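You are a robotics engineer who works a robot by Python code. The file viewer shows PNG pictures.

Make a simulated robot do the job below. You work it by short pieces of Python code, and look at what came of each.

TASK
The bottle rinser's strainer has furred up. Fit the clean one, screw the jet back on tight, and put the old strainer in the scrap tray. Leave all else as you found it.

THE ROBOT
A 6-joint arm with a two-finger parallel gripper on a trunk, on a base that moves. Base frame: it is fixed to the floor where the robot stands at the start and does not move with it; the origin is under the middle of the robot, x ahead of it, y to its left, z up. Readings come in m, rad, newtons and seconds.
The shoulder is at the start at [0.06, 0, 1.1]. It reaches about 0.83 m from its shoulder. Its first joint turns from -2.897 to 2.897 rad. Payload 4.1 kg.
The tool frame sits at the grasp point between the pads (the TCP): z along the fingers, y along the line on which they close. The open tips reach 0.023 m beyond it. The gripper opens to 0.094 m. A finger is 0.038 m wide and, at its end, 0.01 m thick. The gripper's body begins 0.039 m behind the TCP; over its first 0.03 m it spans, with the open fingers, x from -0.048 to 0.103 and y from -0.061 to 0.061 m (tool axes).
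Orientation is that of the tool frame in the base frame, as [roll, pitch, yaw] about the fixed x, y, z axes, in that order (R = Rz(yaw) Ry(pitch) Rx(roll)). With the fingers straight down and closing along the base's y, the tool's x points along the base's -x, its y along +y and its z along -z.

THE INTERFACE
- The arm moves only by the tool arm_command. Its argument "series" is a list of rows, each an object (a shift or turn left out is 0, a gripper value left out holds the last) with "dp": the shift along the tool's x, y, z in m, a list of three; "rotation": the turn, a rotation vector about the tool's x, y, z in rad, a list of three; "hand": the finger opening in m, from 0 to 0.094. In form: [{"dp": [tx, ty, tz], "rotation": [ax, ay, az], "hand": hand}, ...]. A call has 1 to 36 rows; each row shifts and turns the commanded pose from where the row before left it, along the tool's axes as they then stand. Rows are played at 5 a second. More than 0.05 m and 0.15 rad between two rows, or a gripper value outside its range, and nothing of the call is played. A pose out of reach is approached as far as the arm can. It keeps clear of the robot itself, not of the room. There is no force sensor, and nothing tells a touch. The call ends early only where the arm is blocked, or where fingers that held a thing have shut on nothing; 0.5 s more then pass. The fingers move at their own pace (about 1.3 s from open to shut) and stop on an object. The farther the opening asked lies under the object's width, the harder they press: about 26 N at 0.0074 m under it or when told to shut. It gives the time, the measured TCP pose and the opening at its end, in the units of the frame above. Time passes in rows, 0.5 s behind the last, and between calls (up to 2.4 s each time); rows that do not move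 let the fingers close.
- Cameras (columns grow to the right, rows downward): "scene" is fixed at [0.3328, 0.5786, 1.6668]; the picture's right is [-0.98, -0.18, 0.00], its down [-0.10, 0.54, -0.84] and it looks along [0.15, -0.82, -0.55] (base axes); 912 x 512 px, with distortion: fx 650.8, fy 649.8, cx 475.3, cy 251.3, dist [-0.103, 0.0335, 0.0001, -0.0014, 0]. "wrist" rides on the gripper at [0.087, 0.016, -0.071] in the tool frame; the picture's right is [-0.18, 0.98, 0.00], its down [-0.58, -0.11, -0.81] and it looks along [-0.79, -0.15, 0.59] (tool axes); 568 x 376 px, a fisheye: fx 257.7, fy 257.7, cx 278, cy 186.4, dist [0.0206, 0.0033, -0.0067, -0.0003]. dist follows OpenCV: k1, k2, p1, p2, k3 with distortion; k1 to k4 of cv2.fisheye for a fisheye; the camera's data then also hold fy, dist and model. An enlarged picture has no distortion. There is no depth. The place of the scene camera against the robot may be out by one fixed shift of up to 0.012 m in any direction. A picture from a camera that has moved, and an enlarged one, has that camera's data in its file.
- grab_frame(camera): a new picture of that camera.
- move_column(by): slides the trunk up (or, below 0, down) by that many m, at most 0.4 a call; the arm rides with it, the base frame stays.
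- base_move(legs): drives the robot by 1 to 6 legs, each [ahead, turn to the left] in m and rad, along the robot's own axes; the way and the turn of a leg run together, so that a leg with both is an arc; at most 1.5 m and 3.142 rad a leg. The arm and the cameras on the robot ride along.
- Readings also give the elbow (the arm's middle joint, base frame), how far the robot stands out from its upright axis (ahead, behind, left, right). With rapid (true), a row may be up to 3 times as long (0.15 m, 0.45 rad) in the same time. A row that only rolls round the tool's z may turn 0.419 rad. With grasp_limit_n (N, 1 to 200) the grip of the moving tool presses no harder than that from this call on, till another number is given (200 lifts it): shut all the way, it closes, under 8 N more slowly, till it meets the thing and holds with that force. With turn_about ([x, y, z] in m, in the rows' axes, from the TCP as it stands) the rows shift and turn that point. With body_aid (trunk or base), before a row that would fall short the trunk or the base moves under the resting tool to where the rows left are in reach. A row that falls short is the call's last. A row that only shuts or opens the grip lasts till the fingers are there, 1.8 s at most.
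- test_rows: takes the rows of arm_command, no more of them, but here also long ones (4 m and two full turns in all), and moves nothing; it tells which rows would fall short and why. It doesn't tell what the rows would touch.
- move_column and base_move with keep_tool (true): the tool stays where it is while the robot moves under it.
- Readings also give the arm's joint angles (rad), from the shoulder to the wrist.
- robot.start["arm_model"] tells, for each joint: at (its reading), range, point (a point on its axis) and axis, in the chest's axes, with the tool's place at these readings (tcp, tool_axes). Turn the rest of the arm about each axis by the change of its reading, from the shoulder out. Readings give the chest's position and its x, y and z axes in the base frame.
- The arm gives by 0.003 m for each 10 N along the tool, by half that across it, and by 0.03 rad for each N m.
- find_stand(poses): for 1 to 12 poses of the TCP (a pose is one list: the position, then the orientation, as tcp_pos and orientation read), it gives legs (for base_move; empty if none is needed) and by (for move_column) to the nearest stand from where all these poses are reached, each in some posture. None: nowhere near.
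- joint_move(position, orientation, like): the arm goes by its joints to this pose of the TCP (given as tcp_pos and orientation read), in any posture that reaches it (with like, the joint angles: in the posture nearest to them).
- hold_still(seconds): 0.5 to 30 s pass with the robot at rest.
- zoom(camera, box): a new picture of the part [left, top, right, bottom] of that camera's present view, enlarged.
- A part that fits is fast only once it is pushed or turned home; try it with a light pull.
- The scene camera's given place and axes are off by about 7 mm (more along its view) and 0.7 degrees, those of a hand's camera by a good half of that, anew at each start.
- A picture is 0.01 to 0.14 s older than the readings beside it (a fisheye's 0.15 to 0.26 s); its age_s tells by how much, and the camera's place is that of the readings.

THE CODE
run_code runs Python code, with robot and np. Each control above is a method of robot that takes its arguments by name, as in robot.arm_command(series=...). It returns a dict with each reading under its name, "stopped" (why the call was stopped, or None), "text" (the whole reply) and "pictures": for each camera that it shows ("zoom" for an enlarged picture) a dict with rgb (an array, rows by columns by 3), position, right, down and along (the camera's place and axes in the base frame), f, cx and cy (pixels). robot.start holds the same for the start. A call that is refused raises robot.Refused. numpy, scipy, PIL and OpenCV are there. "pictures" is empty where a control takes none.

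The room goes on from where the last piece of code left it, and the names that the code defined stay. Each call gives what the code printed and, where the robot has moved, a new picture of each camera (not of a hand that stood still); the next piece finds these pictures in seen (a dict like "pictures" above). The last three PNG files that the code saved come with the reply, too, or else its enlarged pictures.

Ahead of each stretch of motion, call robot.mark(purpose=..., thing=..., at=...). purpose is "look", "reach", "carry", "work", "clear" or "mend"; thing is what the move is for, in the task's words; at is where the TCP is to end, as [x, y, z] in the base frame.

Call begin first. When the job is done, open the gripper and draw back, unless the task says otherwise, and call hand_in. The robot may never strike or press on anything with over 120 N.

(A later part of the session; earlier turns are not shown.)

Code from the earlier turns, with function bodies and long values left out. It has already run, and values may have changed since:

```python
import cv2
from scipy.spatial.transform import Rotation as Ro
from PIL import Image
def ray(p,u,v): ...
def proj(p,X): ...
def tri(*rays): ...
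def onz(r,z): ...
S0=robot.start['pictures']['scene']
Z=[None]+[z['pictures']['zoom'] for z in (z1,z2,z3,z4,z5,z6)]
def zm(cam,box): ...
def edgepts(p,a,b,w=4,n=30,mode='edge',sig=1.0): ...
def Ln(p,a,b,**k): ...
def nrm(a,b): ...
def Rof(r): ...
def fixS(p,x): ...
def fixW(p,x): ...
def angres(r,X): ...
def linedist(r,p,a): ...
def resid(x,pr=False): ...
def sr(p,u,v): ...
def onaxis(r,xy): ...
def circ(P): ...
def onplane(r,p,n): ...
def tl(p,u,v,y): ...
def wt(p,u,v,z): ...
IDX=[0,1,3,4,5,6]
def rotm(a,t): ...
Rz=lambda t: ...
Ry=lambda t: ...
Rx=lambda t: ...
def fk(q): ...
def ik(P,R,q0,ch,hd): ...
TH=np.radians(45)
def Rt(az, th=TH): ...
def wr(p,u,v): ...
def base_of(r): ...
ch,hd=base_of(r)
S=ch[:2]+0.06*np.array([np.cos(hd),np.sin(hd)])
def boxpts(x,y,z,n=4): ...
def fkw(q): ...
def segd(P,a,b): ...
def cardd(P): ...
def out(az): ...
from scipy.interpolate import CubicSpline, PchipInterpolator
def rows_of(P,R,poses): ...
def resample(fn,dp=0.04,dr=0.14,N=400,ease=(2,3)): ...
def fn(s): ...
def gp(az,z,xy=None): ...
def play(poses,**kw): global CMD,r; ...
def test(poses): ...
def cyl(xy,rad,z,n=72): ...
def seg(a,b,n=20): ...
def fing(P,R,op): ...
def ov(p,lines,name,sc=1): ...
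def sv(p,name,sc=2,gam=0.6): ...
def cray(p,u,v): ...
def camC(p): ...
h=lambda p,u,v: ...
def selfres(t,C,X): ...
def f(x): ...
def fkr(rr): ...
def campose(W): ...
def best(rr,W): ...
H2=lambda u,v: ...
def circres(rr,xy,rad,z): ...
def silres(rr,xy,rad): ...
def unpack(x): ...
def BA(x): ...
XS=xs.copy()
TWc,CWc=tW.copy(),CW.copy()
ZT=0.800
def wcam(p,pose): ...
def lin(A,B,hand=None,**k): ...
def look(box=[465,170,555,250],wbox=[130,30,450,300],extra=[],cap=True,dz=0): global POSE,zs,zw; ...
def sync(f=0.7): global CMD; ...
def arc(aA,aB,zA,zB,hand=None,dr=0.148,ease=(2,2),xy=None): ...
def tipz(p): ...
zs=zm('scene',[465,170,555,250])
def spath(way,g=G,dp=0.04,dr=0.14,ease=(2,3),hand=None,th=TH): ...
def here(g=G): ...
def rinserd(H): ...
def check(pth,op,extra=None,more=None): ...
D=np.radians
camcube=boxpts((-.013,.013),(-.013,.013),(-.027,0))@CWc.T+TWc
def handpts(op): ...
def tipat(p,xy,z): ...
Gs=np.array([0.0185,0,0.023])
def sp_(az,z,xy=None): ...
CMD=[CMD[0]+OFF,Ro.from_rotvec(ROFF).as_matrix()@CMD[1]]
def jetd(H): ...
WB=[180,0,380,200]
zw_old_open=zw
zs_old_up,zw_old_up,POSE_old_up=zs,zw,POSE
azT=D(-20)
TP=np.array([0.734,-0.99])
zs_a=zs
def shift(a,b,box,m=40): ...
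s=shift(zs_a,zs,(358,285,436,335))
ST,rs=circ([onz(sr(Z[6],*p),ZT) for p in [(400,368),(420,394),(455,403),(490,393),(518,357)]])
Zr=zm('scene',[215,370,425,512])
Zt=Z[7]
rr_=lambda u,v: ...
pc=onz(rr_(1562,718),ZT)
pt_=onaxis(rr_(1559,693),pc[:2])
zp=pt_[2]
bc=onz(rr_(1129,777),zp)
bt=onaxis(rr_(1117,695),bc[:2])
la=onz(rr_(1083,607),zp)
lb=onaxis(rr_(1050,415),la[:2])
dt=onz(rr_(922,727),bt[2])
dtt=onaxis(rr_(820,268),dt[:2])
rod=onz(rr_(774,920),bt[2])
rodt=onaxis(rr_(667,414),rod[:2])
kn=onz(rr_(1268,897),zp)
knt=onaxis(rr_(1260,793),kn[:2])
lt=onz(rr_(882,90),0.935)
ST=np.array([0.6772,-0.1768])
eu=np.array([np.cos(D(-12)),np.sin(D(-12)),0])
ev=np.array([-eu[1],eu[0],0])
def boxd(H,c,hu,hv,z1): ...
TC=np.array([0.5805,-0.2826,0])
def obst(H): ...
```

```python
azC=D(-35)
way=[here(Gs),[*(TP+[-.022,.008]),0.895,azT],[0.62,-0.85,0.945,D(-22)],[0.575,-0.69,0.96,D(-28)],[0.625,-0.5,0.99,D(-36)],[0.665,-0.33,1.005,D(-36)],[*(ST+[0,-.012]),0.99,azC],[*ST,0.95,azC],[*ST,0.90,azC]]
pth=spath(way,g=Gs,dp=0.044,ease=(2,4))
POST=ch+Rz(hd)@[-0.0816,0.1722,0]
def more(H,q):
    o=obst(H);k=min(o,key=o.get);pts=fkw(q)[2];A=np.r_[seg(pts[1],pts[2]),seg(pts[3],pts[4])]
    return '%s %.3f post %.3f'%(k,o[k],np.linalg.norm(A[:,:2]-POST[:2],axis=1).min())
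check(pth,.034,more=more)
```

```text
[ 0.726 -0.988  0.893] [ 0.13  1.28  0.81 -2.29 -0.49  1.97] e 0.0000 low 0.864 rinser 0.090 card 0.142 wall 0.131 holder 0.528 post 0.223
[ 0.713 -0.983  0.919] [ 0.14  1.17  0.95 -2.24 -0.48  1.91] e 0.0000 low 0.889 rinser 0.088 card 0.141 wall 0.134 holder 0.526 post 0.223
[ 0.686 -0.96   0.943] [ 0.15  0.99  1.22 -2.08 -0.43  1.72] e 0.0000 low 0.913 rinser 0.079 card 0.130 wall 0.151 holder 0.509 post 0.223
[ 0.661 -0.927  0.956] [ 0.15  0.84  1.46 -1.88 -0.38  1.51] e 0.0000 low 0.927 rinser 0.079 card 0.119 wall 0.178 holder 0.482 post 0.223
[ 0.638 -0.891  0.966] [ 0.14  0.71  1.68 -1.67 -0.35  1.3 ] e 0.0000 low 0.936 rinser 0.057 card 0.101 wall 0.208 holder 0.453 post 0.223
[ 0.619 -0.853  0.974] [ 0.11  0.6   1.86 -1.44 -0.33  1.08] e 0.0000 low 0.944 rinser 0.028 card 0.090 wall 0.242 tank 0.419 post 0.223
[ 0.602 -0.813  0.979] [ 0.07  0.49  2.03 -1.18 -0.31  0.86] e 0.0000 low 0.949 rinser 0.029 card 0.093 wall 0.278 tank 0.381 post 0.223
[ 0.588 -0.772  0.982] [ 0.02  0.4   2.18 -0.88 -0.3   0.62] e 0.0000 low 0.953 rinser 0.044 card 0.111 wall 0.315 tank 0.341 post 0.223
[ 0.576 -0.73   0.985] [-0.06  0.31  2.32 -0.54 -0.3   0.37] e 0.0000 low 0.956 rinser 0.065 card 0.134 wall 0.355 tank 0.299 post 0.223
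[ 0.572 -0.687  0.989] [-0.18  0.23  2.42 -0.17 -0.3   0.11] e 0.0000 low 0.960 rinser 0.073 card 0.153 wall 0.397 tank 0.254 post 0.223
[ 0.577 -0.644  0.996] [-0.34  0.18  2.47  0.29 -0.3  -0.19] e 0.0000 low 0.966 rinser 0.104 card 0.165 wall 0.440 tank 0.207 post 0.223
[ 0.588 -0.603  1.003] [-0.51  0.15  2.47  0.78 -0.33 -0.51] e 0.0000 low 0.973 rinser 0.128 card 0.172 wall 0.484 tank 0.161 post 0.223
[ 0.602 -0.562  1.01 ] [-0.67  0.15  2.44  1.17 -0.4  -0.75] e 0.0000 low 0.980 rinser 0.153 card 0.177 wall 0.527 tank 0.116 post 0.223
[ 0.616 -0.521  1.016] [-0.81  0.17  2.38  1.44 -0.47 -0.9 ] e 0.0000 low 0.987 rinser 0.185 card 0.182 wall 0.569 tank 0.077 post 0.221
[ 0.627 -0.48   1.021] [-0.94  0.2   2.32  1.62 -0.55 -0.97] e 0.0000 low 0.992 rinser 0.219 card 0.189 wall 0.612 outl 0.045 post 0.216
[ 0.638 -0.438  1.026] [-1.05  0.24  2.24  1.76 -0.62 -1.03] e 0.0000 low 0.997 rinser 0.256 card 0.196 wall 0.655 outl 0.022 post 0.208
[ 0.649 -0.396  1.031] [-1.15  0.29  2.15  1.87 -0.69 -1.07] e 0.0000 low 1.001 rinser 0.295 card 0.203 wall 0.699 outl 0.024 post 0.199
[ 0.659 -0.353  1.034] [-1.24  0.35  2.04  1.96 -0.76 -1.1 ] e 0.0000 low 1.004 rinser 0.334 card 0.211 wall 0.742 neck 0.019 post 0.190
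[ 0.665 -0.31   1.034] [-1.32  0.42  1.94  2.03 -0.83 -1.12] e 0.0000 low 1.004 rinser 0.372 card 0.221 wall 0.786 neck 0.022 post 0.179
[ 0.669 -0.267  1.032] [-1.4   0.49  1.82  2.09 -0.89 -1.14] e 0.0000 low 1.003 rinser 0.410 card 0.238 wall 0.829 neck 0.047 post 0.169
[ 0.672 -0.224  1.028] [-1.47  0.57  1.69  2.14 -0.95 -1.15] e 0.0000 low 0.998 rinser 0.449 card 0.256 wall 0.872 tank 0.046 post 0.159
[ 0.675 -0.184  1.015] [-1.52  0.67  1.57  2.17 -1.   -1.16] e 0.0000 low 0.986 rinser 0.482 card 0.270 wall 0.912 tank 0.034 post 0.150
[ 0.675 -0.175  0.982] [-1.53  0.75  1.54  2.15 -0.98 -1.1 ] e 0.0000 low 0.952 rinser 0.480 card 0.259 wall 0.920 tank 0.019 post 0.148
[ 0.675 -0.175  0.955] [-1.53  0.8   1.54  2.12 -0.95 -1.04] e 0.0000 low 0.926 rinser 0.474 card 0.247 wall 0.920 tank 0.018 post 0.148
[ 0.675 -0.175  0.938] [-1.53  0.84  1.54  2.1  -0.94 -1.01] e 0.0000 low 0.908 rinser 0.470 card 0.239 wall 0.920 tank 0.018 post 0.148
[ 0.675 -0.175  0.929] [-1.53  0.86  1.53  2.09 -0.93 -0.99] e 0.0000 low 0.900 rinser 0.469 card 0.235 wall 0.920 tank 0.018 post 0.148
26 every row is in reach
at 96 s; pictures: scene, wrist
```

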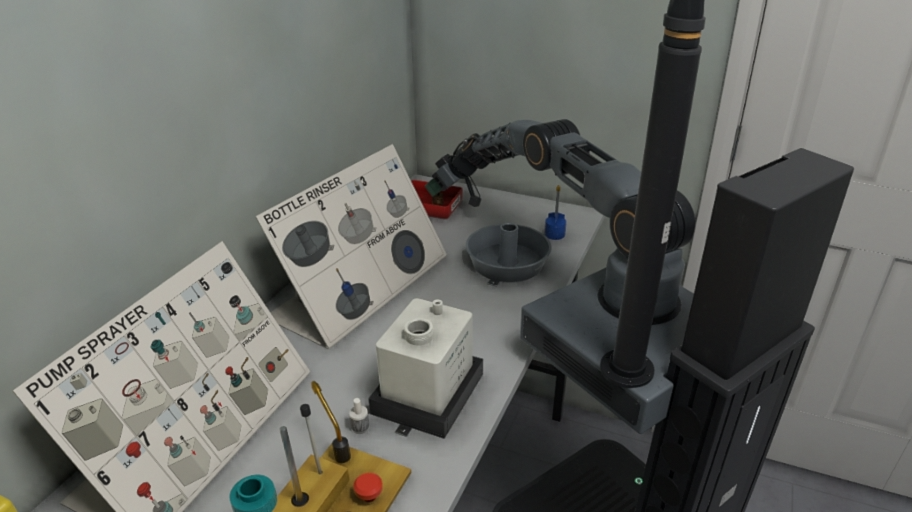

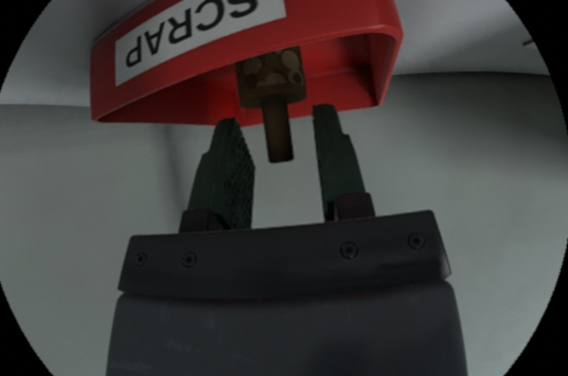

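```python
way=[[*here(Gs),TH],[*(TP+[-.022,.008]),0.895,azT,TH],[0.62,-0.85,0.965,D(-22),D(52)],[0.585,-0.69,0.98,D(-28),D(56)],[0.63,-0.5,1.008,D(-36),D(51)],[0.665,-0.33,1.016,D(-36),TH],[*(ST+[0,-.008]),1.0,azC,TH],[*ST,0.96,azC,TH],[*ST,0.905,azC,TH]]
pth=spath(way,g=Gs,dp=0.044,ease=(2,6))
check(pth,.034,more=more)
assert test(pth).startswith('every') and min(min(obst(handpts(.034)@p[1].T+p[0]).values()) for p in pth)>0.015 and min(rinserd(handpts(.034)@p[1].T+p[0]) for p in pth)>0.015
robot.mark(purpose='reach',thing='clean strainer',at=sp_(azC,0.845,ST)[0].tolist())
r=play(pth)
STL=[cyl(ST,.0153,.8),cyl(ST,.0153,.838),cyl(ST,.006,.866)]
look(box=[290,310,450,445],wbox=[140,0,420,230],cap=False,extra=STL+[seg(la,lb),seg(lb,lt)])
```

```text
[ 0.726 -0.988  0.893] [ 0.13  1.28  0.81 -2.29 -0.49  1.97] e 0.0000 low 0.863 rinser 0.090 card 0.142 wall 0.131 holder 0.528 post 0.223
[ 0.714 -0.983  0.918] [ 0.14  1.17  0.94 -2.24 -0.48  1.91] e 0.0000 low 0.888 rinser 0.088 card 0.141 wall 0.134 holder 0.526 post 0.223
[ 0.689 -0.964  0.945] [ 0.15  1.    1.2  -2.08 -0.44  1.72] e 0.0000 low 0.915 rinser 0.083 card 0.133 wall 0.147 holder 0.513 post 0.223
[ 0.664 -0.935  0.964] [ 0.16  0.85  1.44 -1.81 -0.4   1.44] e 0.0000 low 0.930 rinser 0.083 card 0.125 wall 0.171 holder 0.490 post 0.223
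[ 0.642 -0.903  0.979] [ 0.16  0.72  1.66 -1.52 -0.39  1.15] e 0.0000 low 0.940 rinser 0.068 card 0.110 wall 0.199 holder 0.464 post 0.223
[ 0.622 -0.867  0.99 ] [ 0.14  0.6   1.86 -1.24 -0.41  0.88] e 0.0000 low 0.947 rinser 0.039 card 0.101 wall 0.230 tank 0.433 post 0.223
[ 0.607 -0.828  0.997] [ 0.11  0.49  2.03 -0.99 -0.43  0.66] e 0.0000 low 0.950 rinser 0.028 card 0.101 wall 0.265 tank 0.397 post 0.223
[ 0.594 -0.788  1.   ] [ 0.06  0.4   2.19 -0.73 -0.47  0.45] e 0.0000 low 0.951 rinser 0.035 card 0.114 wall 0.303 tank 0.358 post 0.223
[ 0.584 -0.747  1.003] [-0.02  0.32  2.33 -0.48 -0.5   0.27] e 0.0000 low 0.951 rinser 0.062 card 0.134 wall 0.341 tank 0.317 post 0.223
[ 0.578 -0.705  1.006] [-0.13  0.25  2.44 -0.23 -0.53  0.12] e 0.0000 low 0.952 rinser 0.085 card 0.154 wall 0.382 tank 0.274 post 0.223
[ 0.579 -0.663  1.011] [-0.27  0.19  2.51  0.06 -0.54 -0.03] e 0.0000 low 0.957 rinser 0.104 card 0.168 wall 0.424 tank 0.229 post 0.223
[ 0.587 -0.622  1.018] [-0.45  0.14  2.53  0.42 -0.52 -0.23] e 0.0000 low 0.966 rinser 0.137 card 0.177 wall 0.466 tank 0.183 post 0.223
[ 0.598 -0.582  1.025] [-0.62  0.12  2.5   0.81 -0.52 -0.45] e 0.0000 low 0.976 rinser 0.158 card 0.183 wall 0.506 tank 0.139 post 0.223
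[ 0.612 -0.543  1.032] [-0.77  0.13  2.45  1.15 -0.55 -0.66] e 0.0000 low 0.985 rinser 0.183 card 0.188 wall 0.547 tank 0.098 post 0.222
[ 0.623 -0.503  1.036] [-0.9   0.15  2.38  1.41 -0.59 -0.81] e 0.0000 low 0.993 rinser 0.213 card 0.193 wall 0.589 tank 0.065 post 0.218
[ 0.634 -0.462  1.039] [-1.01  0.19  2.3   1.6  -0.64 -0.92] e 0.0000 low 1.000 rinser 0.245 card 0.199 wall 0.631 outl 0.034 post 0.211
[ 0.644 -0.421  1.042] [-1.11  0.23  2.21  1.77 -0.69 -1.02] e 0.0000 low 1.007 rinser 0.280 card 0.205 wall 0.673 outl 0.029 post 0.203
[ 0.654 -0.38   1.044] [-1.19  0.29  2.1   1.91 -0.74 -1.1 ] e 0.0000 low 1.014 rinser 0.316 card 0.211 wall 0.716 neck 0.031 post 0.195
[ 0.661 -0.338  1.045] [-1.27  0.35  2.    2.01 -0.8  -1.15] e 0.0000 low 1.016 rinser 0.353 card 0.219 wall 0.758 neck 0.030 post 0.186
[ 0.666 -0.296  1.045] [-1.35  0.42  1.89  2.07 -0.87 -1.16] e 0.0000 low 1.015 rinser 0.389 card 0.232 wall 0.800 neck 0.037 post 0.176
[ 0.67  -0.254  1.042] [-1.42  0.49  1.78  2.12 -0.93 -1.17] e 0.0000 low 1.013 rinser 0.426 card 0.250 wall 0.842 neck 0.058 post 0.166
[ 0.673 -0.212  1.038] [-1.48  0.58  1.65  2.16 -0.98 -1.18] e 0.0000 low 1.008 rinser 0.462 card 0.266 wall 0.884 tank 0.055 post 0.156
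[ 0.675 -0.18   1.024] [-1.53  0.67  1.55  2.19 -1.02 -1.18] e 0.0000 low 0.995 rinser 0.487 card 0.276 wall 0.915 tank 0.044 post 0.149
[ 0.675 -0.175  0.995] [-1.53  0.73  1.54  2.16 -0.99 -1.12] e 0.0000 low 0.965 rinser 0.484 card 0.265 wall 0.920 tank 0.023 post 0.148
[ 0.675 -0.175  0.971] [-1.53  0.77  1.54  2.13 -0.97 -1.07] e 0.0000 low 0.941 rinser 0.477 card 0.254 wall 0.920 tank 0.018 post 0.148
[ 0.675 -0.175  0.952] [-1.53  0.81  1.54  2.11 -0.95 -1.04] e 0.0000 low 0.923 rinser 0.473 card 0.245 wall 0.920 tank 0.018 post 0.148
[ 0.675 -0.175  0.94 ] [-1.53  0.83  1.54  2.1  -0.94 -1.02] e 0.0000 low 0.911 rinser 0.471 card 0.240 wall 0.920 tank 0.018 post 0.148
[ 0.675 -0.175  0.934] [-1.53  0.85  1.54  2.09 -0.93 -1.  ] e 0.0000 low 0.905 rinser 0.470 card 0.237 wall 0.920 tank 0.018 post 0.148
28 every row is in reach
t: 102.3
tcp_pos: [0.6755, -0.1741, 0.9338]
orientation: [-3.137, 0.787, 2.527]
opening: 0.0339
joint angles: [-1.532, 0.853, 0.0, 1.524, 2.1, -0.941, -1.009]
elbow: [0.3903, -0.287, 1.2791]
joints allow a turn about the tool's z of: [4.014, -1.92]
trunk travel left (down, up): [-0.53, 0.06]
robot x, y, heading: [0.1637, -0.432, -0.745]
stands out: [0.263, 0.258, 0.58, 0.268]
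chest position: [0.1651, -0.431, 1.1002]
chest axes: [[0.7369, -0.676, 0.0], [0.676, 0.7369, -0.0003], [0.0002, 0.0002, 1.0]]
stopped None err mm [ 0.9065  0.8749 -0.5449] rot [-0.0036  0.0006 -0.007 ]
best-cmd mm [ 1.9433 -0.0149  0.0798] [-0.0023  0.0009 -0.007 ]
at 102 s; pictures: scene, wrist, a.png, b.png
```

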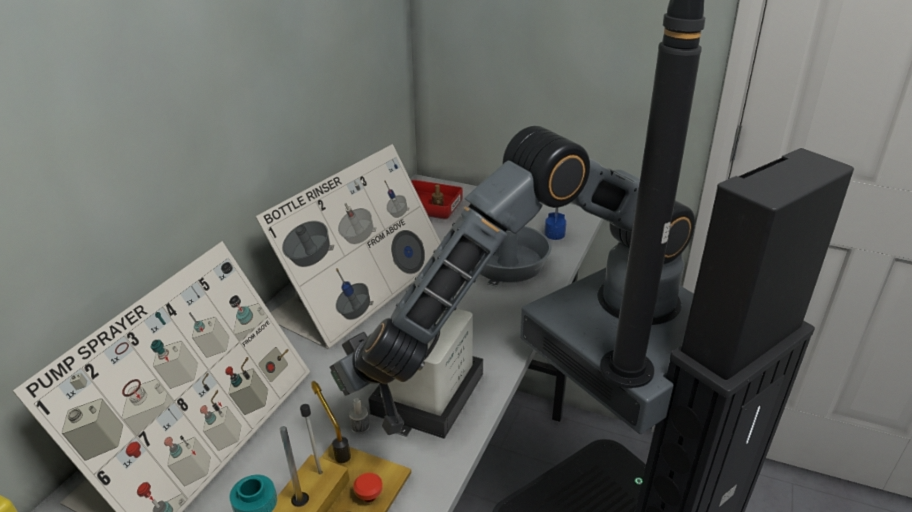

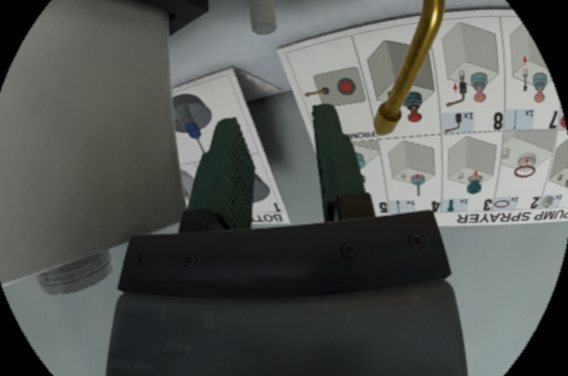

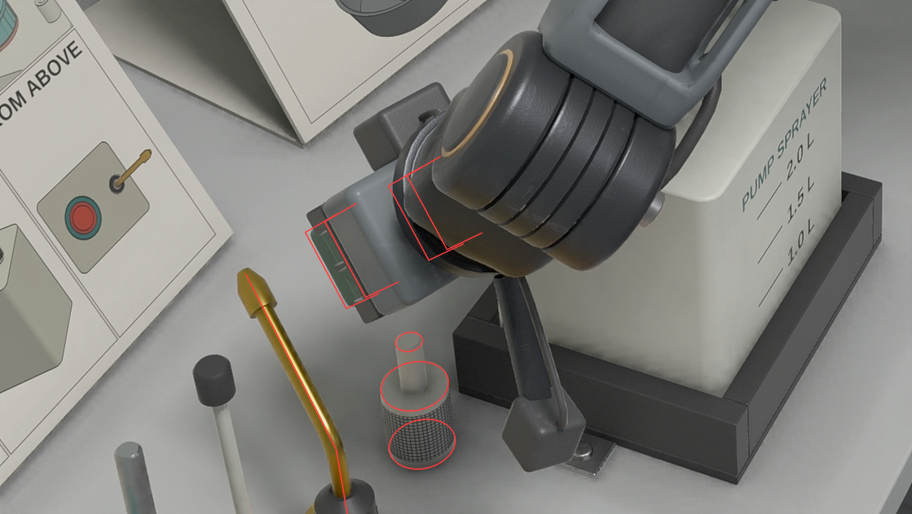

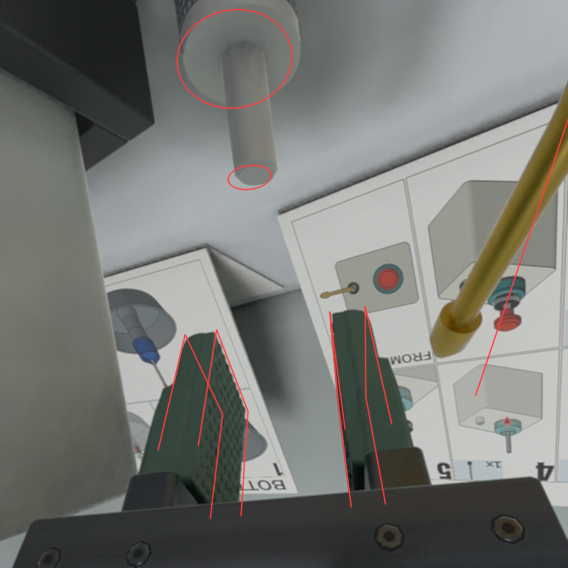

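```python
wc=wcam(zw,POSE)
top,e=tri(sr(Z[6],436,173),ray(wc,254,176));print(top,e,'rel cmd',top-(POSE[0]-CMD[0]))
lt,e=tri(rr_(882,90),ray(wc,443,350));print(lt,e)
ST2=(top-(POSE[0]-CMD[0]))[:2]
for z in (0.9,0.885,0.87,0.855,0.8445):
    P,R=sp_(azC,z,top[:2]);print(z,{k:round(float(v),3) for k,v in obst(handpts(.034)@R.T+P).items()})
```

```text
[ 0.6771 -0.1757  0.8667] [0.0007787715612602886, 0.0007787715612602289] rel cmd [ 0.6752 -0.1756  0.8667]
[ 0.7386 -0.151   0.9194] [0.0012820144878739254, 0.0012820144878737793]
0.9 {'tank': 0.019, 'neck': 0.047, 'outl': 0.136, 'holder': 0.062, 'lance': 0.02, 'dip': 0.067, 'rod': 0.116, 'knob': 0.054}
0.885 {'tank': 0.013, 'neck': 0.047, 'outl': 0.136, 'holder': 0.047, 'lance': 0.018, 'dip': 0.067, 'rod': 0.116, 'knob': 0.043}
0.87 {'tank': 0.011, 'neck': 0.047, 'outl': 0.136, 'holder': 0.032, 'lance': 0.02, 'dip': 0.067, 'rod': 0.116, 'knob': 0.033}
0.855 {'tank': 0.011, 'neck': 0.047, 'outl': 0.136, 'holder': 0.018, 'lance': 0.021, 'dip': 0.066, 'rod': 0.116, 'knob': 0.027}
0.8445 {'tank': 0.011, 'neck': 0.047, 'outl': 0.136, 'holder': 0.01, 'lance': 0.016, 'dip': 0.066, 'rod': 0.116, 'knob': 0.024}
at 102 s; pictures: none, as the robot has not moved
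```

```python
ST2=np.array([0.6757,-0.1757])
r=play(lin(CMD,sp_(azC,0.8455,ST2),dp=0.018,ease=(1,2)))
look(box=[290,340,450,470],wbox=[180,40,380,220],cap=False,extra=STL)
def stem_in_tool(p,uvL,uvR,rad=0.006):
    # place of an upright cylinder from its two outline points, in the hand's level frame (ahead, left, up from the pad corner)
    Rl=Rt(0);o=Rl@(TWc-Gs);a=[np.arctan2(*(Rl@CWc@cray(p,*uv))[1::-1]) for uv in (uvL,uvR)]
    m=np.mean(a);d=rad/np.sin(abs(a[0]-a[1])/2);return (o[:2]+d*np.array([np.cos(m),np.sin(m)]))*1000,(o[1]-o[0]*np.tan(m))*1000
im=np.hstack([zw_old_open['rgb'],zw['rgb']]);Image.fromarray((255*(im/255.)**.7).astype(np.uint8)).save('c.png')
```

```text
t: 104.3
tcp_pos: [0.6743, -0.1732, 0.8753]
orientation: [-3.139, 0.787, 2.527]
opening: 0.0339
joint angles: [-1.538, 0.988, 0.0, 1.484, 2.037, -0.897, -0.902]
elbow: [0.4059, -0.2685, 1.2422]
joints allow a turn about the tool's z of: [3.84, -2.094]
trunk travel left (down, up): [-0.53, 0.06]
robot x, y, heading: [0.1637, -0.432, -0.745]
stands out: [0.263, 0.258, 0.58, 0.268]
chest position: [0.165, -0.431, 1.1002]
chest axes: [[0.7369, -0.676, 0.0001], [0.676, 0.7369, -0.0003], [0.0001, 0.0003, 1.0]]
stopped None err mm [1.2065 0.6749 0.4551] rot [-0.0024 -0.0003 -0.0056]
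best-cmd mm [1.4231 0.4289 0.1353] [-0.0016  0.0006 -0.0059]
at 104 s; pictures: scene, wrist, a.png, b.png, c.png
```

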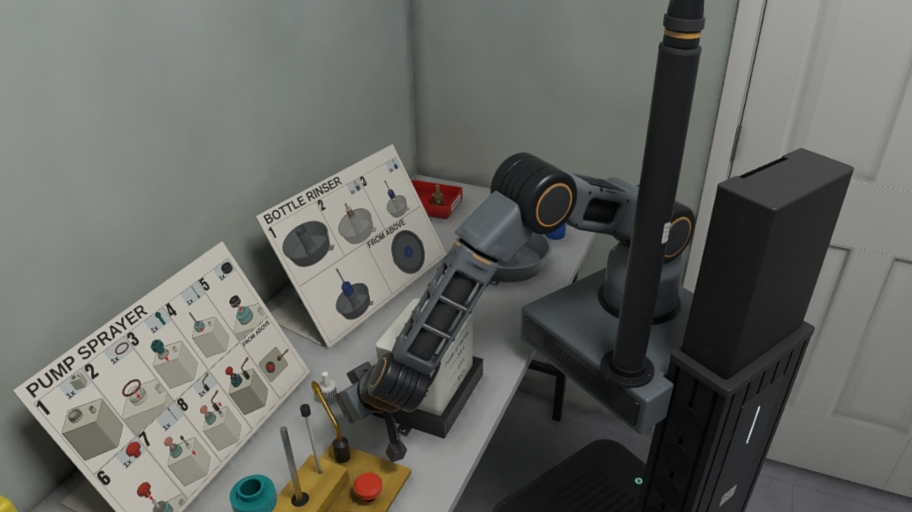

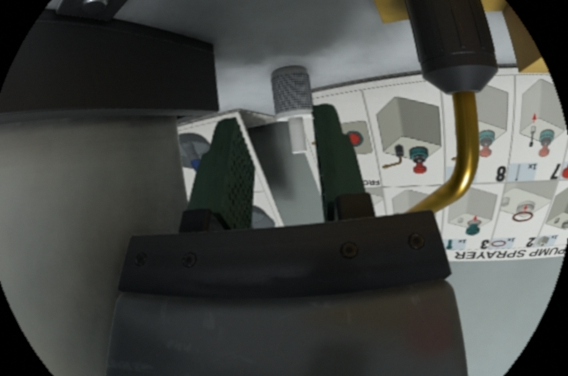

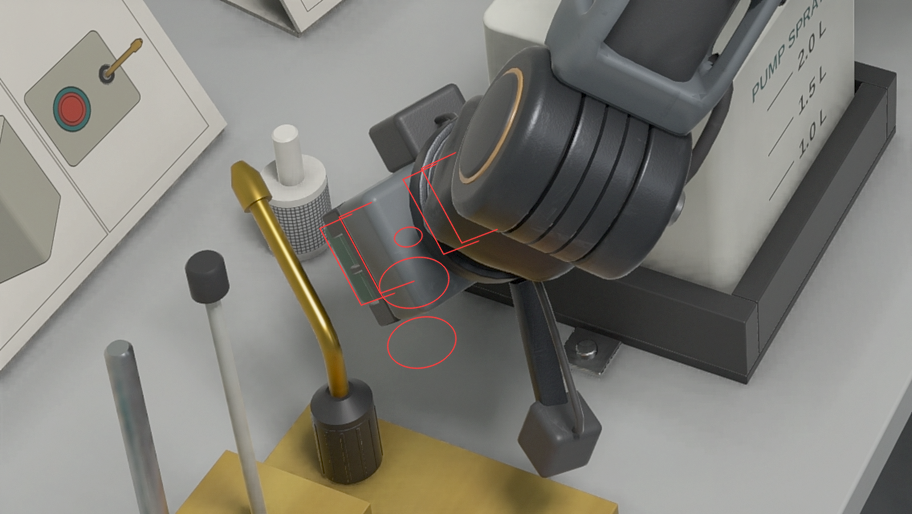

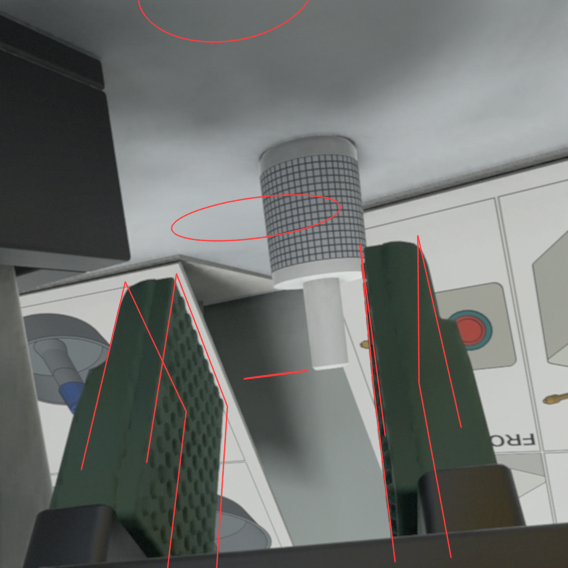

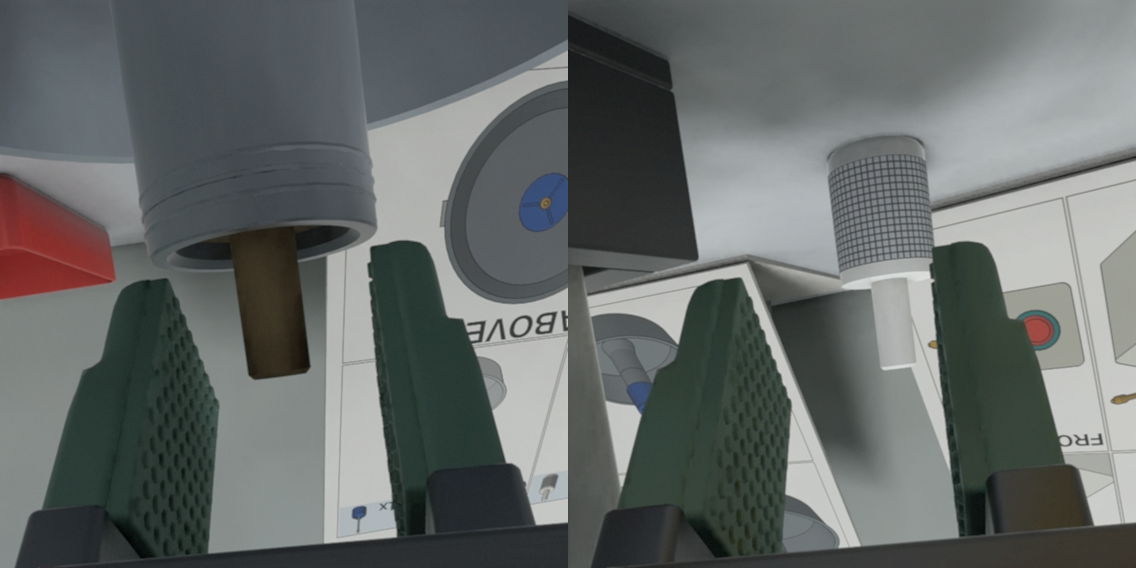

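```python
wc=wcam(zw,POSE)
Zc=zm('scene',[295,360,365,425])
top,e=tri(sr(zs,285,133),ray(wc,330,367));print(top,e,onz(sr(zs,285,133),.866))
A=seen['scene']['rgb'].astype(float);Bm=S0['rgb'].astype(float);A*=Bm[:300,:250].mean()/A[:300,:250].mean()
Image.fromarray(np.clip(np.abs(A-Bm)*3,0,255).astype(np.uint8)).save('b.png')
STn=top[:2]
ov(fixS(Zc,XS),[cyl(STn,.0153,.8),cyl(STn,.0153,.838),cyl(STn,.006,.866)],'a.png')
print('card2',onz(rr_(860,17),ZT),onz(rr_(0,946),ZT))
print(np.linalg.norm(STn-S),(np.r_[STn,0]-TC)@eu,(np.r_[STn,0]-TC)@ev)
```

```text
[ 0.7548 -0.226   0.8675] [0.0010888446945491585, 0.0010888446945492875] [ 0.7552 -0.2287  0.866 ]
card2 [ 0.821  -0.2942  0.8   ] [0.889  0.0256 0.8   ]
0.5974870256601637 0.1587383065933388 0.09159192956905066
at 104 s; pictures: b.png, a.png
```

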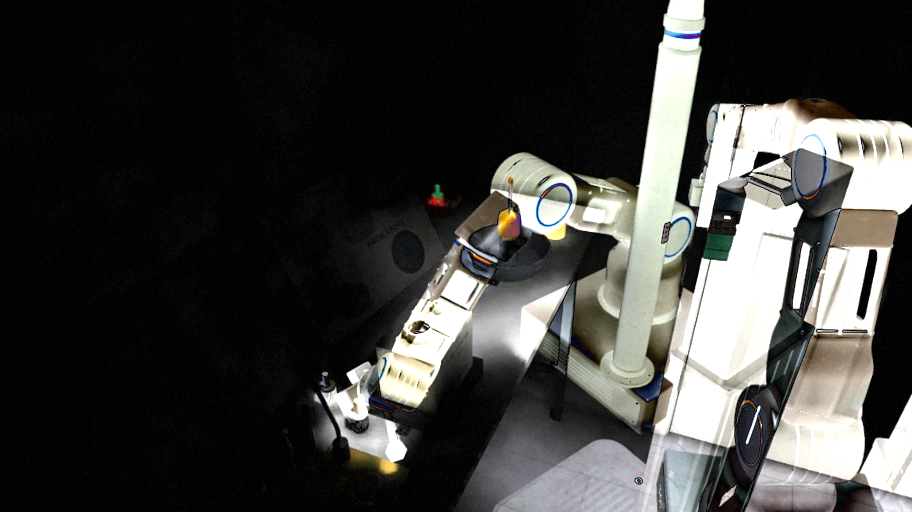

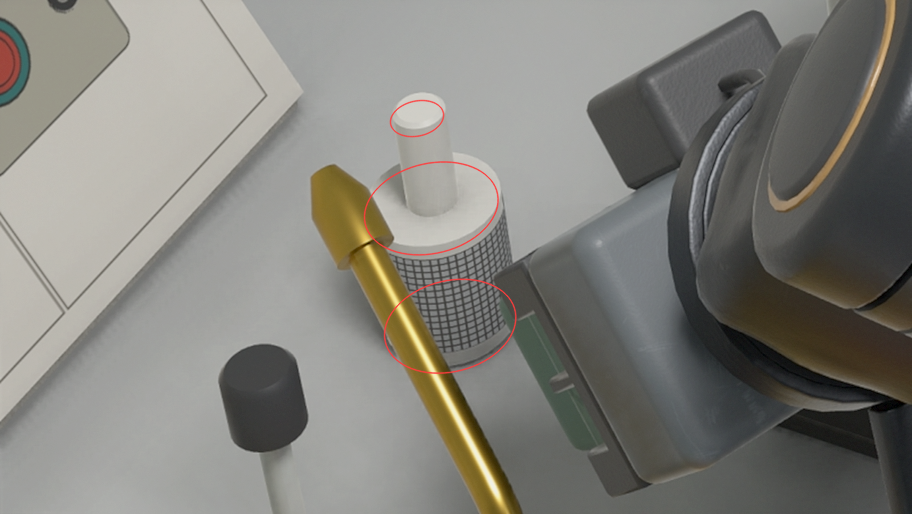

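```python
STn=np.array([0.7547,-0.2275])
c2A=onz(rr_(860,17),ZT);c2B=onz(rr_(0,946),ZT);c2U=eu*0.151+[0,0,0.26]
def card2d(P):
    e1=c2B-c2A;e2=c2U;a=np.clip((P-c2A)@e1/(e1@e1),0,1.3);b=np.clip((P-c2A)@e2/(e2@e2),0,1);return np.linalg.norm(P-c2A-a[:,None]*e1-b[:,None]*e2,axis=1).min()
wristcyl=np.vstack([cyl([0,0],.037 if z>-.14 else .045,z,25) for z in np.linspace(-.21,-.093,14)])
HP=np.r_[boxpts((-.026,.026),(-.047,.047),(-.093,-.039),12),boxpts((-.048,-.026),(-.018,.018),(-.085,-.05)),camcube,seg([.036,.006,-.095],[.09,.016,-.085],8),
      boxpts((-.019,.019),(.017,.032),(-.04,.023),6),boxpts((-.019,.019),(-.032,-.017),(-.04,.023),6),wristcyl]
def clr(P,R,extra=None):
    H=(HP if extra is None else np.r_[HP,extra])@R.T+P;o=obst(H);o['card2']=card2d(H);o['card']=cardd(H).min();o['rinser']=rinserd(H);return o
def fmt(o): return ' '.join('%s %.3f'%(k,o[k]) for k in sorted(o,key=o.get)[:3])
for th in (45,38,32,25):
    for az in (-10,-15,-20,-25,-30):
        R=Rt(D(az),D(th));P=np.r_[STn,0.8455]-R@Gs;q,e=ik(P,R,np.array(r['joint angles']),ch,hd);print(th,az,fmt(clr(P,R)),q[IDX].round(2))
```

```text
45 -10 tank 0.000 neck 0.006 holder 0.010 [-1.31  0.94  1.59  1.52 -0.5  -0.94]
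45 -15 tank 0.000 neck 0.014 holder 0.017 [-1.32  0.95  1.56  1.64 -0.56 -0.98]
45 -20 tank 0.000 lance 0.013 neck 0.024 [-1.34  0.97  1.51  1.75 -0.62 -1.01]
45 -25 tank 0.002 lance 0.010 holder 0.034 [-1.35  1.    1.47  1.84 -0.69 -1.03]
45 -30 tank 0.001 lance 0.005 holder 0.043 [-1.36  1.02  1.41  1.92 -0.75 -1.04]
38 -10 tank 0.001 lance 0.020 neck 0.022 [-1.28  0.94  1.54  1.87 -0.44 -1.3 ]
38 -15 tank 0.002 lance 0.017 neck 0.028 [-1.29  0.95  1.5   1.94 -0.5  -1.29]
38 -20 tank 0.003 lance 0.014 holder 0.034 [-1.3   0.97  1.47  2.01 -0.57 -1.28]
38 -25 tank 0.009 lance 0.010 holder 0.041 [-1.31  0.99  1.43  2.07 -0.63 -1.26]
38 -30 lance 0.005 tank 0.011 holder 0.048 [-1.32  1.01  1.38  2.12 -0.7  -1.24]
32 -10 tank 0.010 lance 0.020 holder 0.038 [-1.26  0.94  1.47  2.22 -0.44 -1.66]
32 -15 tank 0.013 lance 0.017 holder 0.040 [-1.27  0.96  1.45  2.24 -0.5  -1.59]
32 -20 lance 0.014 tank 0.015 holder 0.043 [-1.28  0.97  1.41  2.26 -0.56 -1.54]
32 -25 lance 0.010 tank 0.018 holder 0.049 [-1.29  0.99  1.38  2.28 -0.62 -1.48]
32 -30 lance 0.005 tank 0.020 holder 0.055 [-1.29  1.01  1.34  2.31 -0.68 -1.44]
25 -10 tank 0.012 lance 0.020 neck 0.046 [-1.23  0.97  1.39  2.57 -0.5  -2.01]
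25 -15 lance 0.017 tank 0.021 holder 0.052 [-1.24  0.98  1.36  2.55 -0.55 -1.91]
25 -20 lance 0.014 tank 0.030 holder 0.055 [-1.25  0.99  1.34  2.54 -0.6  -1.82]
25 -25 lance 0.010 tank 0.031 holder 0.059 [-1.25  1.    1.31  2.54 -0.65 -1.74]
25 -30 lance 0.008 tank 0.031 card2 0.062 [-1.26  1.02  1.28  2.54 -0.7  -1.66]
at 104 s; pictures: none, as the robot has not moved
```

```python
from scipy.optimize import minimize
thN=D(28);azN=D(-15)
def mkway(x):
    return [[*here(Gs),TH],[x[0],x[1],x[2],D(x[3]*1000),D(x[4]*1000)],[x[5],x[6],x[7],D(x[8]*1000),D(x[9]*1000)],[*STn,0.878,azN,thN]]
def sample(way,n=25):
    way=np.array(way,float)
    d=np.r_[0,np.cumsum([max(np.linalg.norm(b[:3]-a[:3]),0.2*abs(b[3]-a[3]))**0.8 for a,b in zip(way,way[1:])])]
    sp=PchipInterpolator(d/d[-1],way);o=[]
    for v in sp(np.linspace(0,1,n)):
        R=Rt(v[3],v[4]);o.append((v[:3]-R@Gs,R))
    return o
def cost(x):
    L=sample(mkway(x),20);c=np.array([min(obst(HP@R.T+P+[.001,0,0]).values()) for P,R in L])
    return (np.maximum(0.022-c,0)**2).sum()*300+np.linalg.norm(np.diff([l[0] for l in L],axis=0),axis=1).sum()+0.1*sum(np.linalg.norm(Ro.from_matrix(a[1].T@b[1]).as_rotvec()) for a,b in zip(L,L[1:]))
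x0=np.array([0.682,-0.176,0.90,-.032,.042,0.72,-0.195,0.92,-.022,.034])
o=minimize(cost,x0,method='Nelder-Mead',options=dict(maxfev=500,initial_simplex=np.r_[[x0],x0+0.006*np.eye(10)]));print(o.x,o.fun)
for P,R in sample(mkway(o.x),25): print((P+R@Gs).round(3),fmt(clr(P+[.001,0,0],R)))
```

```text
[ 0.6601 -0.1602  0.9111 -0.0345  0.0444  0.7096 -0.1965  0.9347 -0.0248
  0.0366] 0.342558081937286
[ 0.676 -0.176  0.846] holder 0.010 tank 0.011 lance 0.016
[ 0.67  -0.171  0.856] tank 0.015 lance 0.020 holder 0.021
[ 0.667 -0.167  0.867] tank 0.018 lance 0.019 holder 0.031
[ 0.664 -0.164  0.876] lance 0.018 tank 0.020 knob 0.038
[ 0.662 -0.162  0.885] lance 0.019 tank 0.021 knob 0.045
[ 0.661 -0.161  0.894] lance 0.021 tank 0.022 neck 0.050
[ 0.66  -0.161  0.901] tank 0.022 lance 0.023 neck 0.051
[ 0.66  -0.16   0.907] tank 0.022 lance 0.026 neck 0.052
[ 0.66  -0.16   0.912] tank 0.022 lance 0.028 neck 0.053
[ 0.663 -0.162  0.916] tank 0.022 lance 0.030 neck 0.053
[ 0.668 -0.166  0.921] tank 0.023 lance 0.030 neck 0.051
[ 0.675 -0.171  0.925] tank 0.022 lance 0.029 neck 0.049
[ 0.683 -0.177  0.929] tank 0.021 lance 0.028 neck 0.047
[ 0.692 -0.184  0.932] tank 0.020 lance 0.025 neck 0.045
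[ 0.7   -0.19   0.934] tank 0.020 lance 0.023 neck 0.046
[ 0.708 -0.195  0.935] lance 0.021 tank 0.024 neck 0.049
[ 0.713 -0.199  0.934] lance 0.020 tank 0.027 neck 0.051
[ 0.719 -0.203  0.932] lance 0.021 tank 0.028 neck 0.054
[ 0.725 -0.207  0.929] lance 0.022 tank 0.029 neck 0.056
[ 0.73  -0.211  0.923] lance 0.024 tank 0.032 neck 0.059
[ 0.735 -0.215  0.917] lance 0.026 tank 0.035 neck 0.061
[ 0.74  -0.218  0.909] lance 0.028 tank 0.036 neck 0.062
[ 0.745 -0.221  0.9  ] lance 0.030 tank 0.030 neck 0.062
[ 0.75  -0.225  0.889] lance 0.023 tank 0.025 neck 0.059
[ 0.755 -0.228  0.878] lance 0.019 tank 0.021 neck 0.056
at 104 s; pictures: none, as the robot has not moved
```

```python
x=o.x.copy();x[0],x[1]=0.665,-0.1637
pth=spath(mkway(x),g=Gs,dp=0.022,ease=(2,3));print(len(pth),[round(float(min(clr(p[0]+[.001,0,0],p[1]).values())),3) for p in pth])
t=test(pth);print(t);assert t.startswith('every')
def s2p(az,z,xy,th=thN):
    R=Rt(az,th);return np.r_[xy,z]-R@Gs,R
robot.mark(purpose='mend',thing='clean strainer',at=s2p(azN,.8455,STn)[0].tolist())
r=play(pth)
STL=[cyl(STn,.0153,.8),cyl(STn,.0153,.838),cyl(STn,.006,.866)]
look(box=[280,310,420,440],wbox=WB,cap=False,extra=STL)
```

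```text
13 [0.013, 0.016, 0.017, 0.022, 0.022, 0.021, 0.021, 0.021, 0.025, 0.029, 0.025, 0.02, 0.019]
every row is in reach
t: 107.3
tcp_pos: [0.7602, -0.2303, 0.9055]
orientation: [-3.14, 0.489, 2.878]
opening: 0.0339
joint angles: [-1.251, 0.902, 0.0, 1.414, 2.478, -0.564, -1.847]
elbow: [0.4403, -0.3401, 1.2655]
joints allow a turn about the tool's z of: [4.887, -1.047]
trunk travel left (down, up): [-0.53, 0.06]
robot x, y, heading: [0.1637, -0.432, -0.745]
stands out: [0.34, 0.258, 0.596, 0.268]
chest position: [0.165, -0.4312, 1.1002]
chest axes: [[0.7369, -0.676, 0.0], [0.676, 0.7369, -0.0001], [0.0001, 0.0001, 1.0]]
stopped None err mm [ 0.152 -1.367 -1.493] rot [-0.0014  0.0001 -0.0025]
best-cmd mm [ 1.32   -1.4174 -0.6184] [-0.0013  0.0003 -0.0031]
at 107 s; pictures: scene, wrist, a.png, b.png
```

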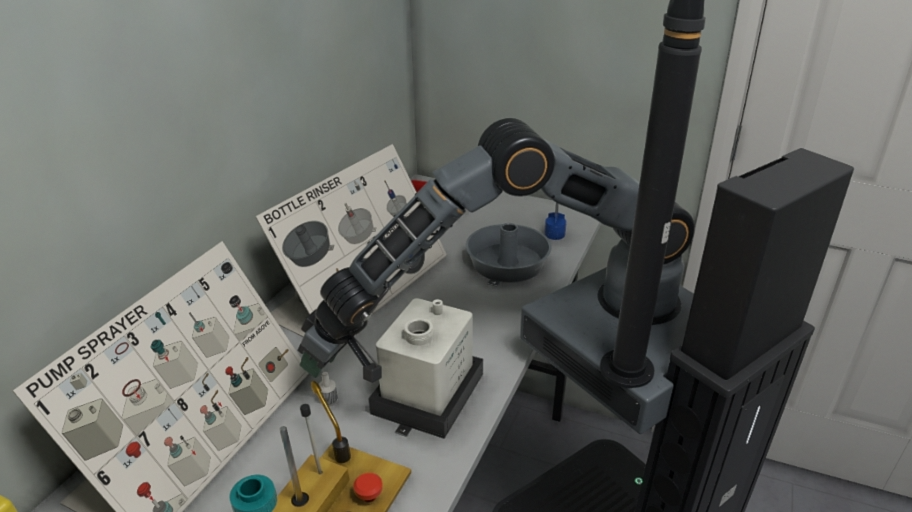

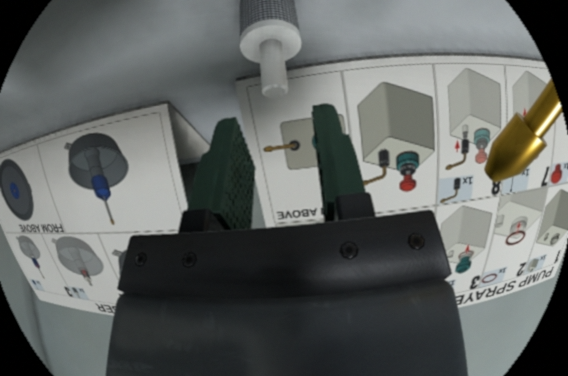

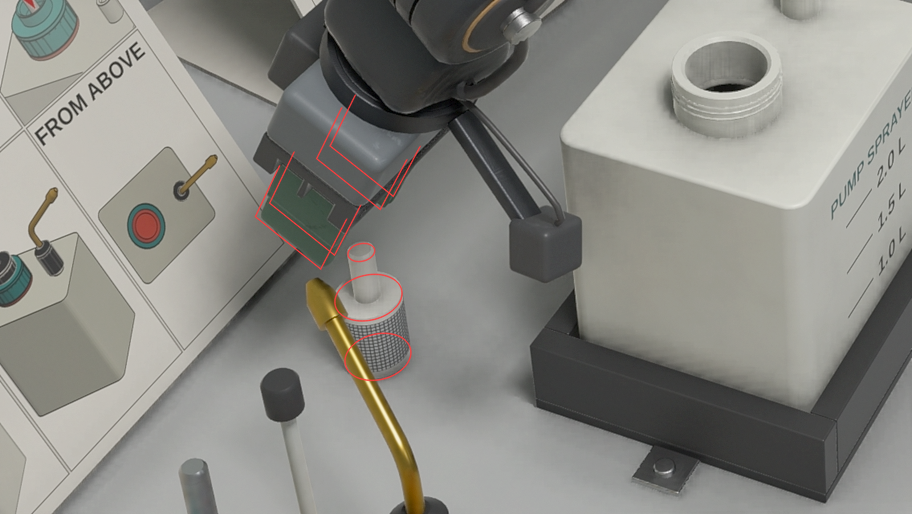

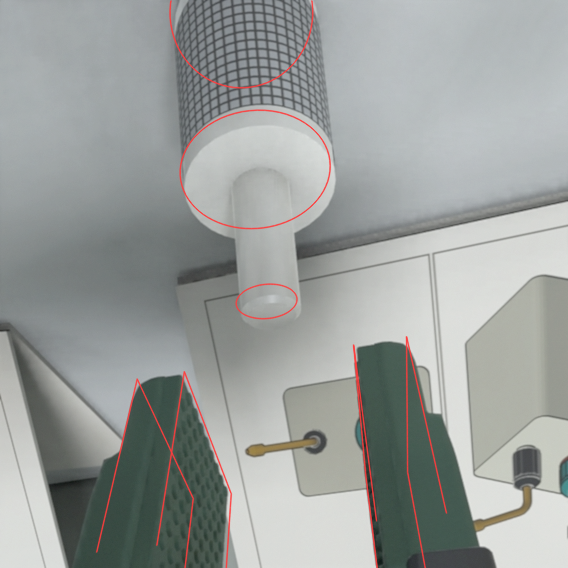

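```python
wc=wcam(zw,POSE)
top,e=tri(sr(zs,361,250),ray(wc,269,314));rel=top-(POSE[0]-CMD[0]);print(top,e,rel)
ST3=rel[:2]+0.002*out(azN)[:2];ZN=rel[2]-0.0225;print(ST3,ZN)
r=play(lin(CMD,s2p(azN,ZN,ST3),dp=0.014,ease=(1,2)))
look(box=[290,340,380,425],wbox=WB,cap=False,extra=STL)
```

```text
[ 0.7539 -0.2265  0.8689] [0.00044288127758675654, 0.0004428812775868264] [ 0.7525 -0.2251  0.8695]
[ 0.7506 -0.2246] 0.8469800188986921
t: 108.4
tcp_pos: [0.7574, -0.226, 0.8743]
orientation: [-3.14, 0.489, 2.878]
opening: 0.0339
joint angles: [-1.26, 0.963, 0.0, 1.407, 2.417, -0.525, -1.77]
elbow: [0.4517, -0.3335, 1.2497]
joints allow a turn about the tool's z of: [4.712, -1.222]
trunk travel left (down, up): [-0.53, 0.06]
robot x, y, heading: [0.1637, -0.432, -0.745]
stands out: [0.335, 0.258, 0.595, 0.268]
chest position: [0.1651, -0.4311, 1.1002]
chest axes: [[0.7369, -0.676, 0.0], [0.676, 0.7369, -0.0003], [0.0002, 0.0002, 1.0]]
stopped None err mm [ 1.44    0.0321 -1.673 ] rot [-0.0014  0.0001 -0.0025]
best-cmd mm [ 2.0822 -0.6032 -0.8905] [-0.0017 -0.0006 -0.0024]
at 108 s; pictures: scene, wrist, a.png, b.png
```

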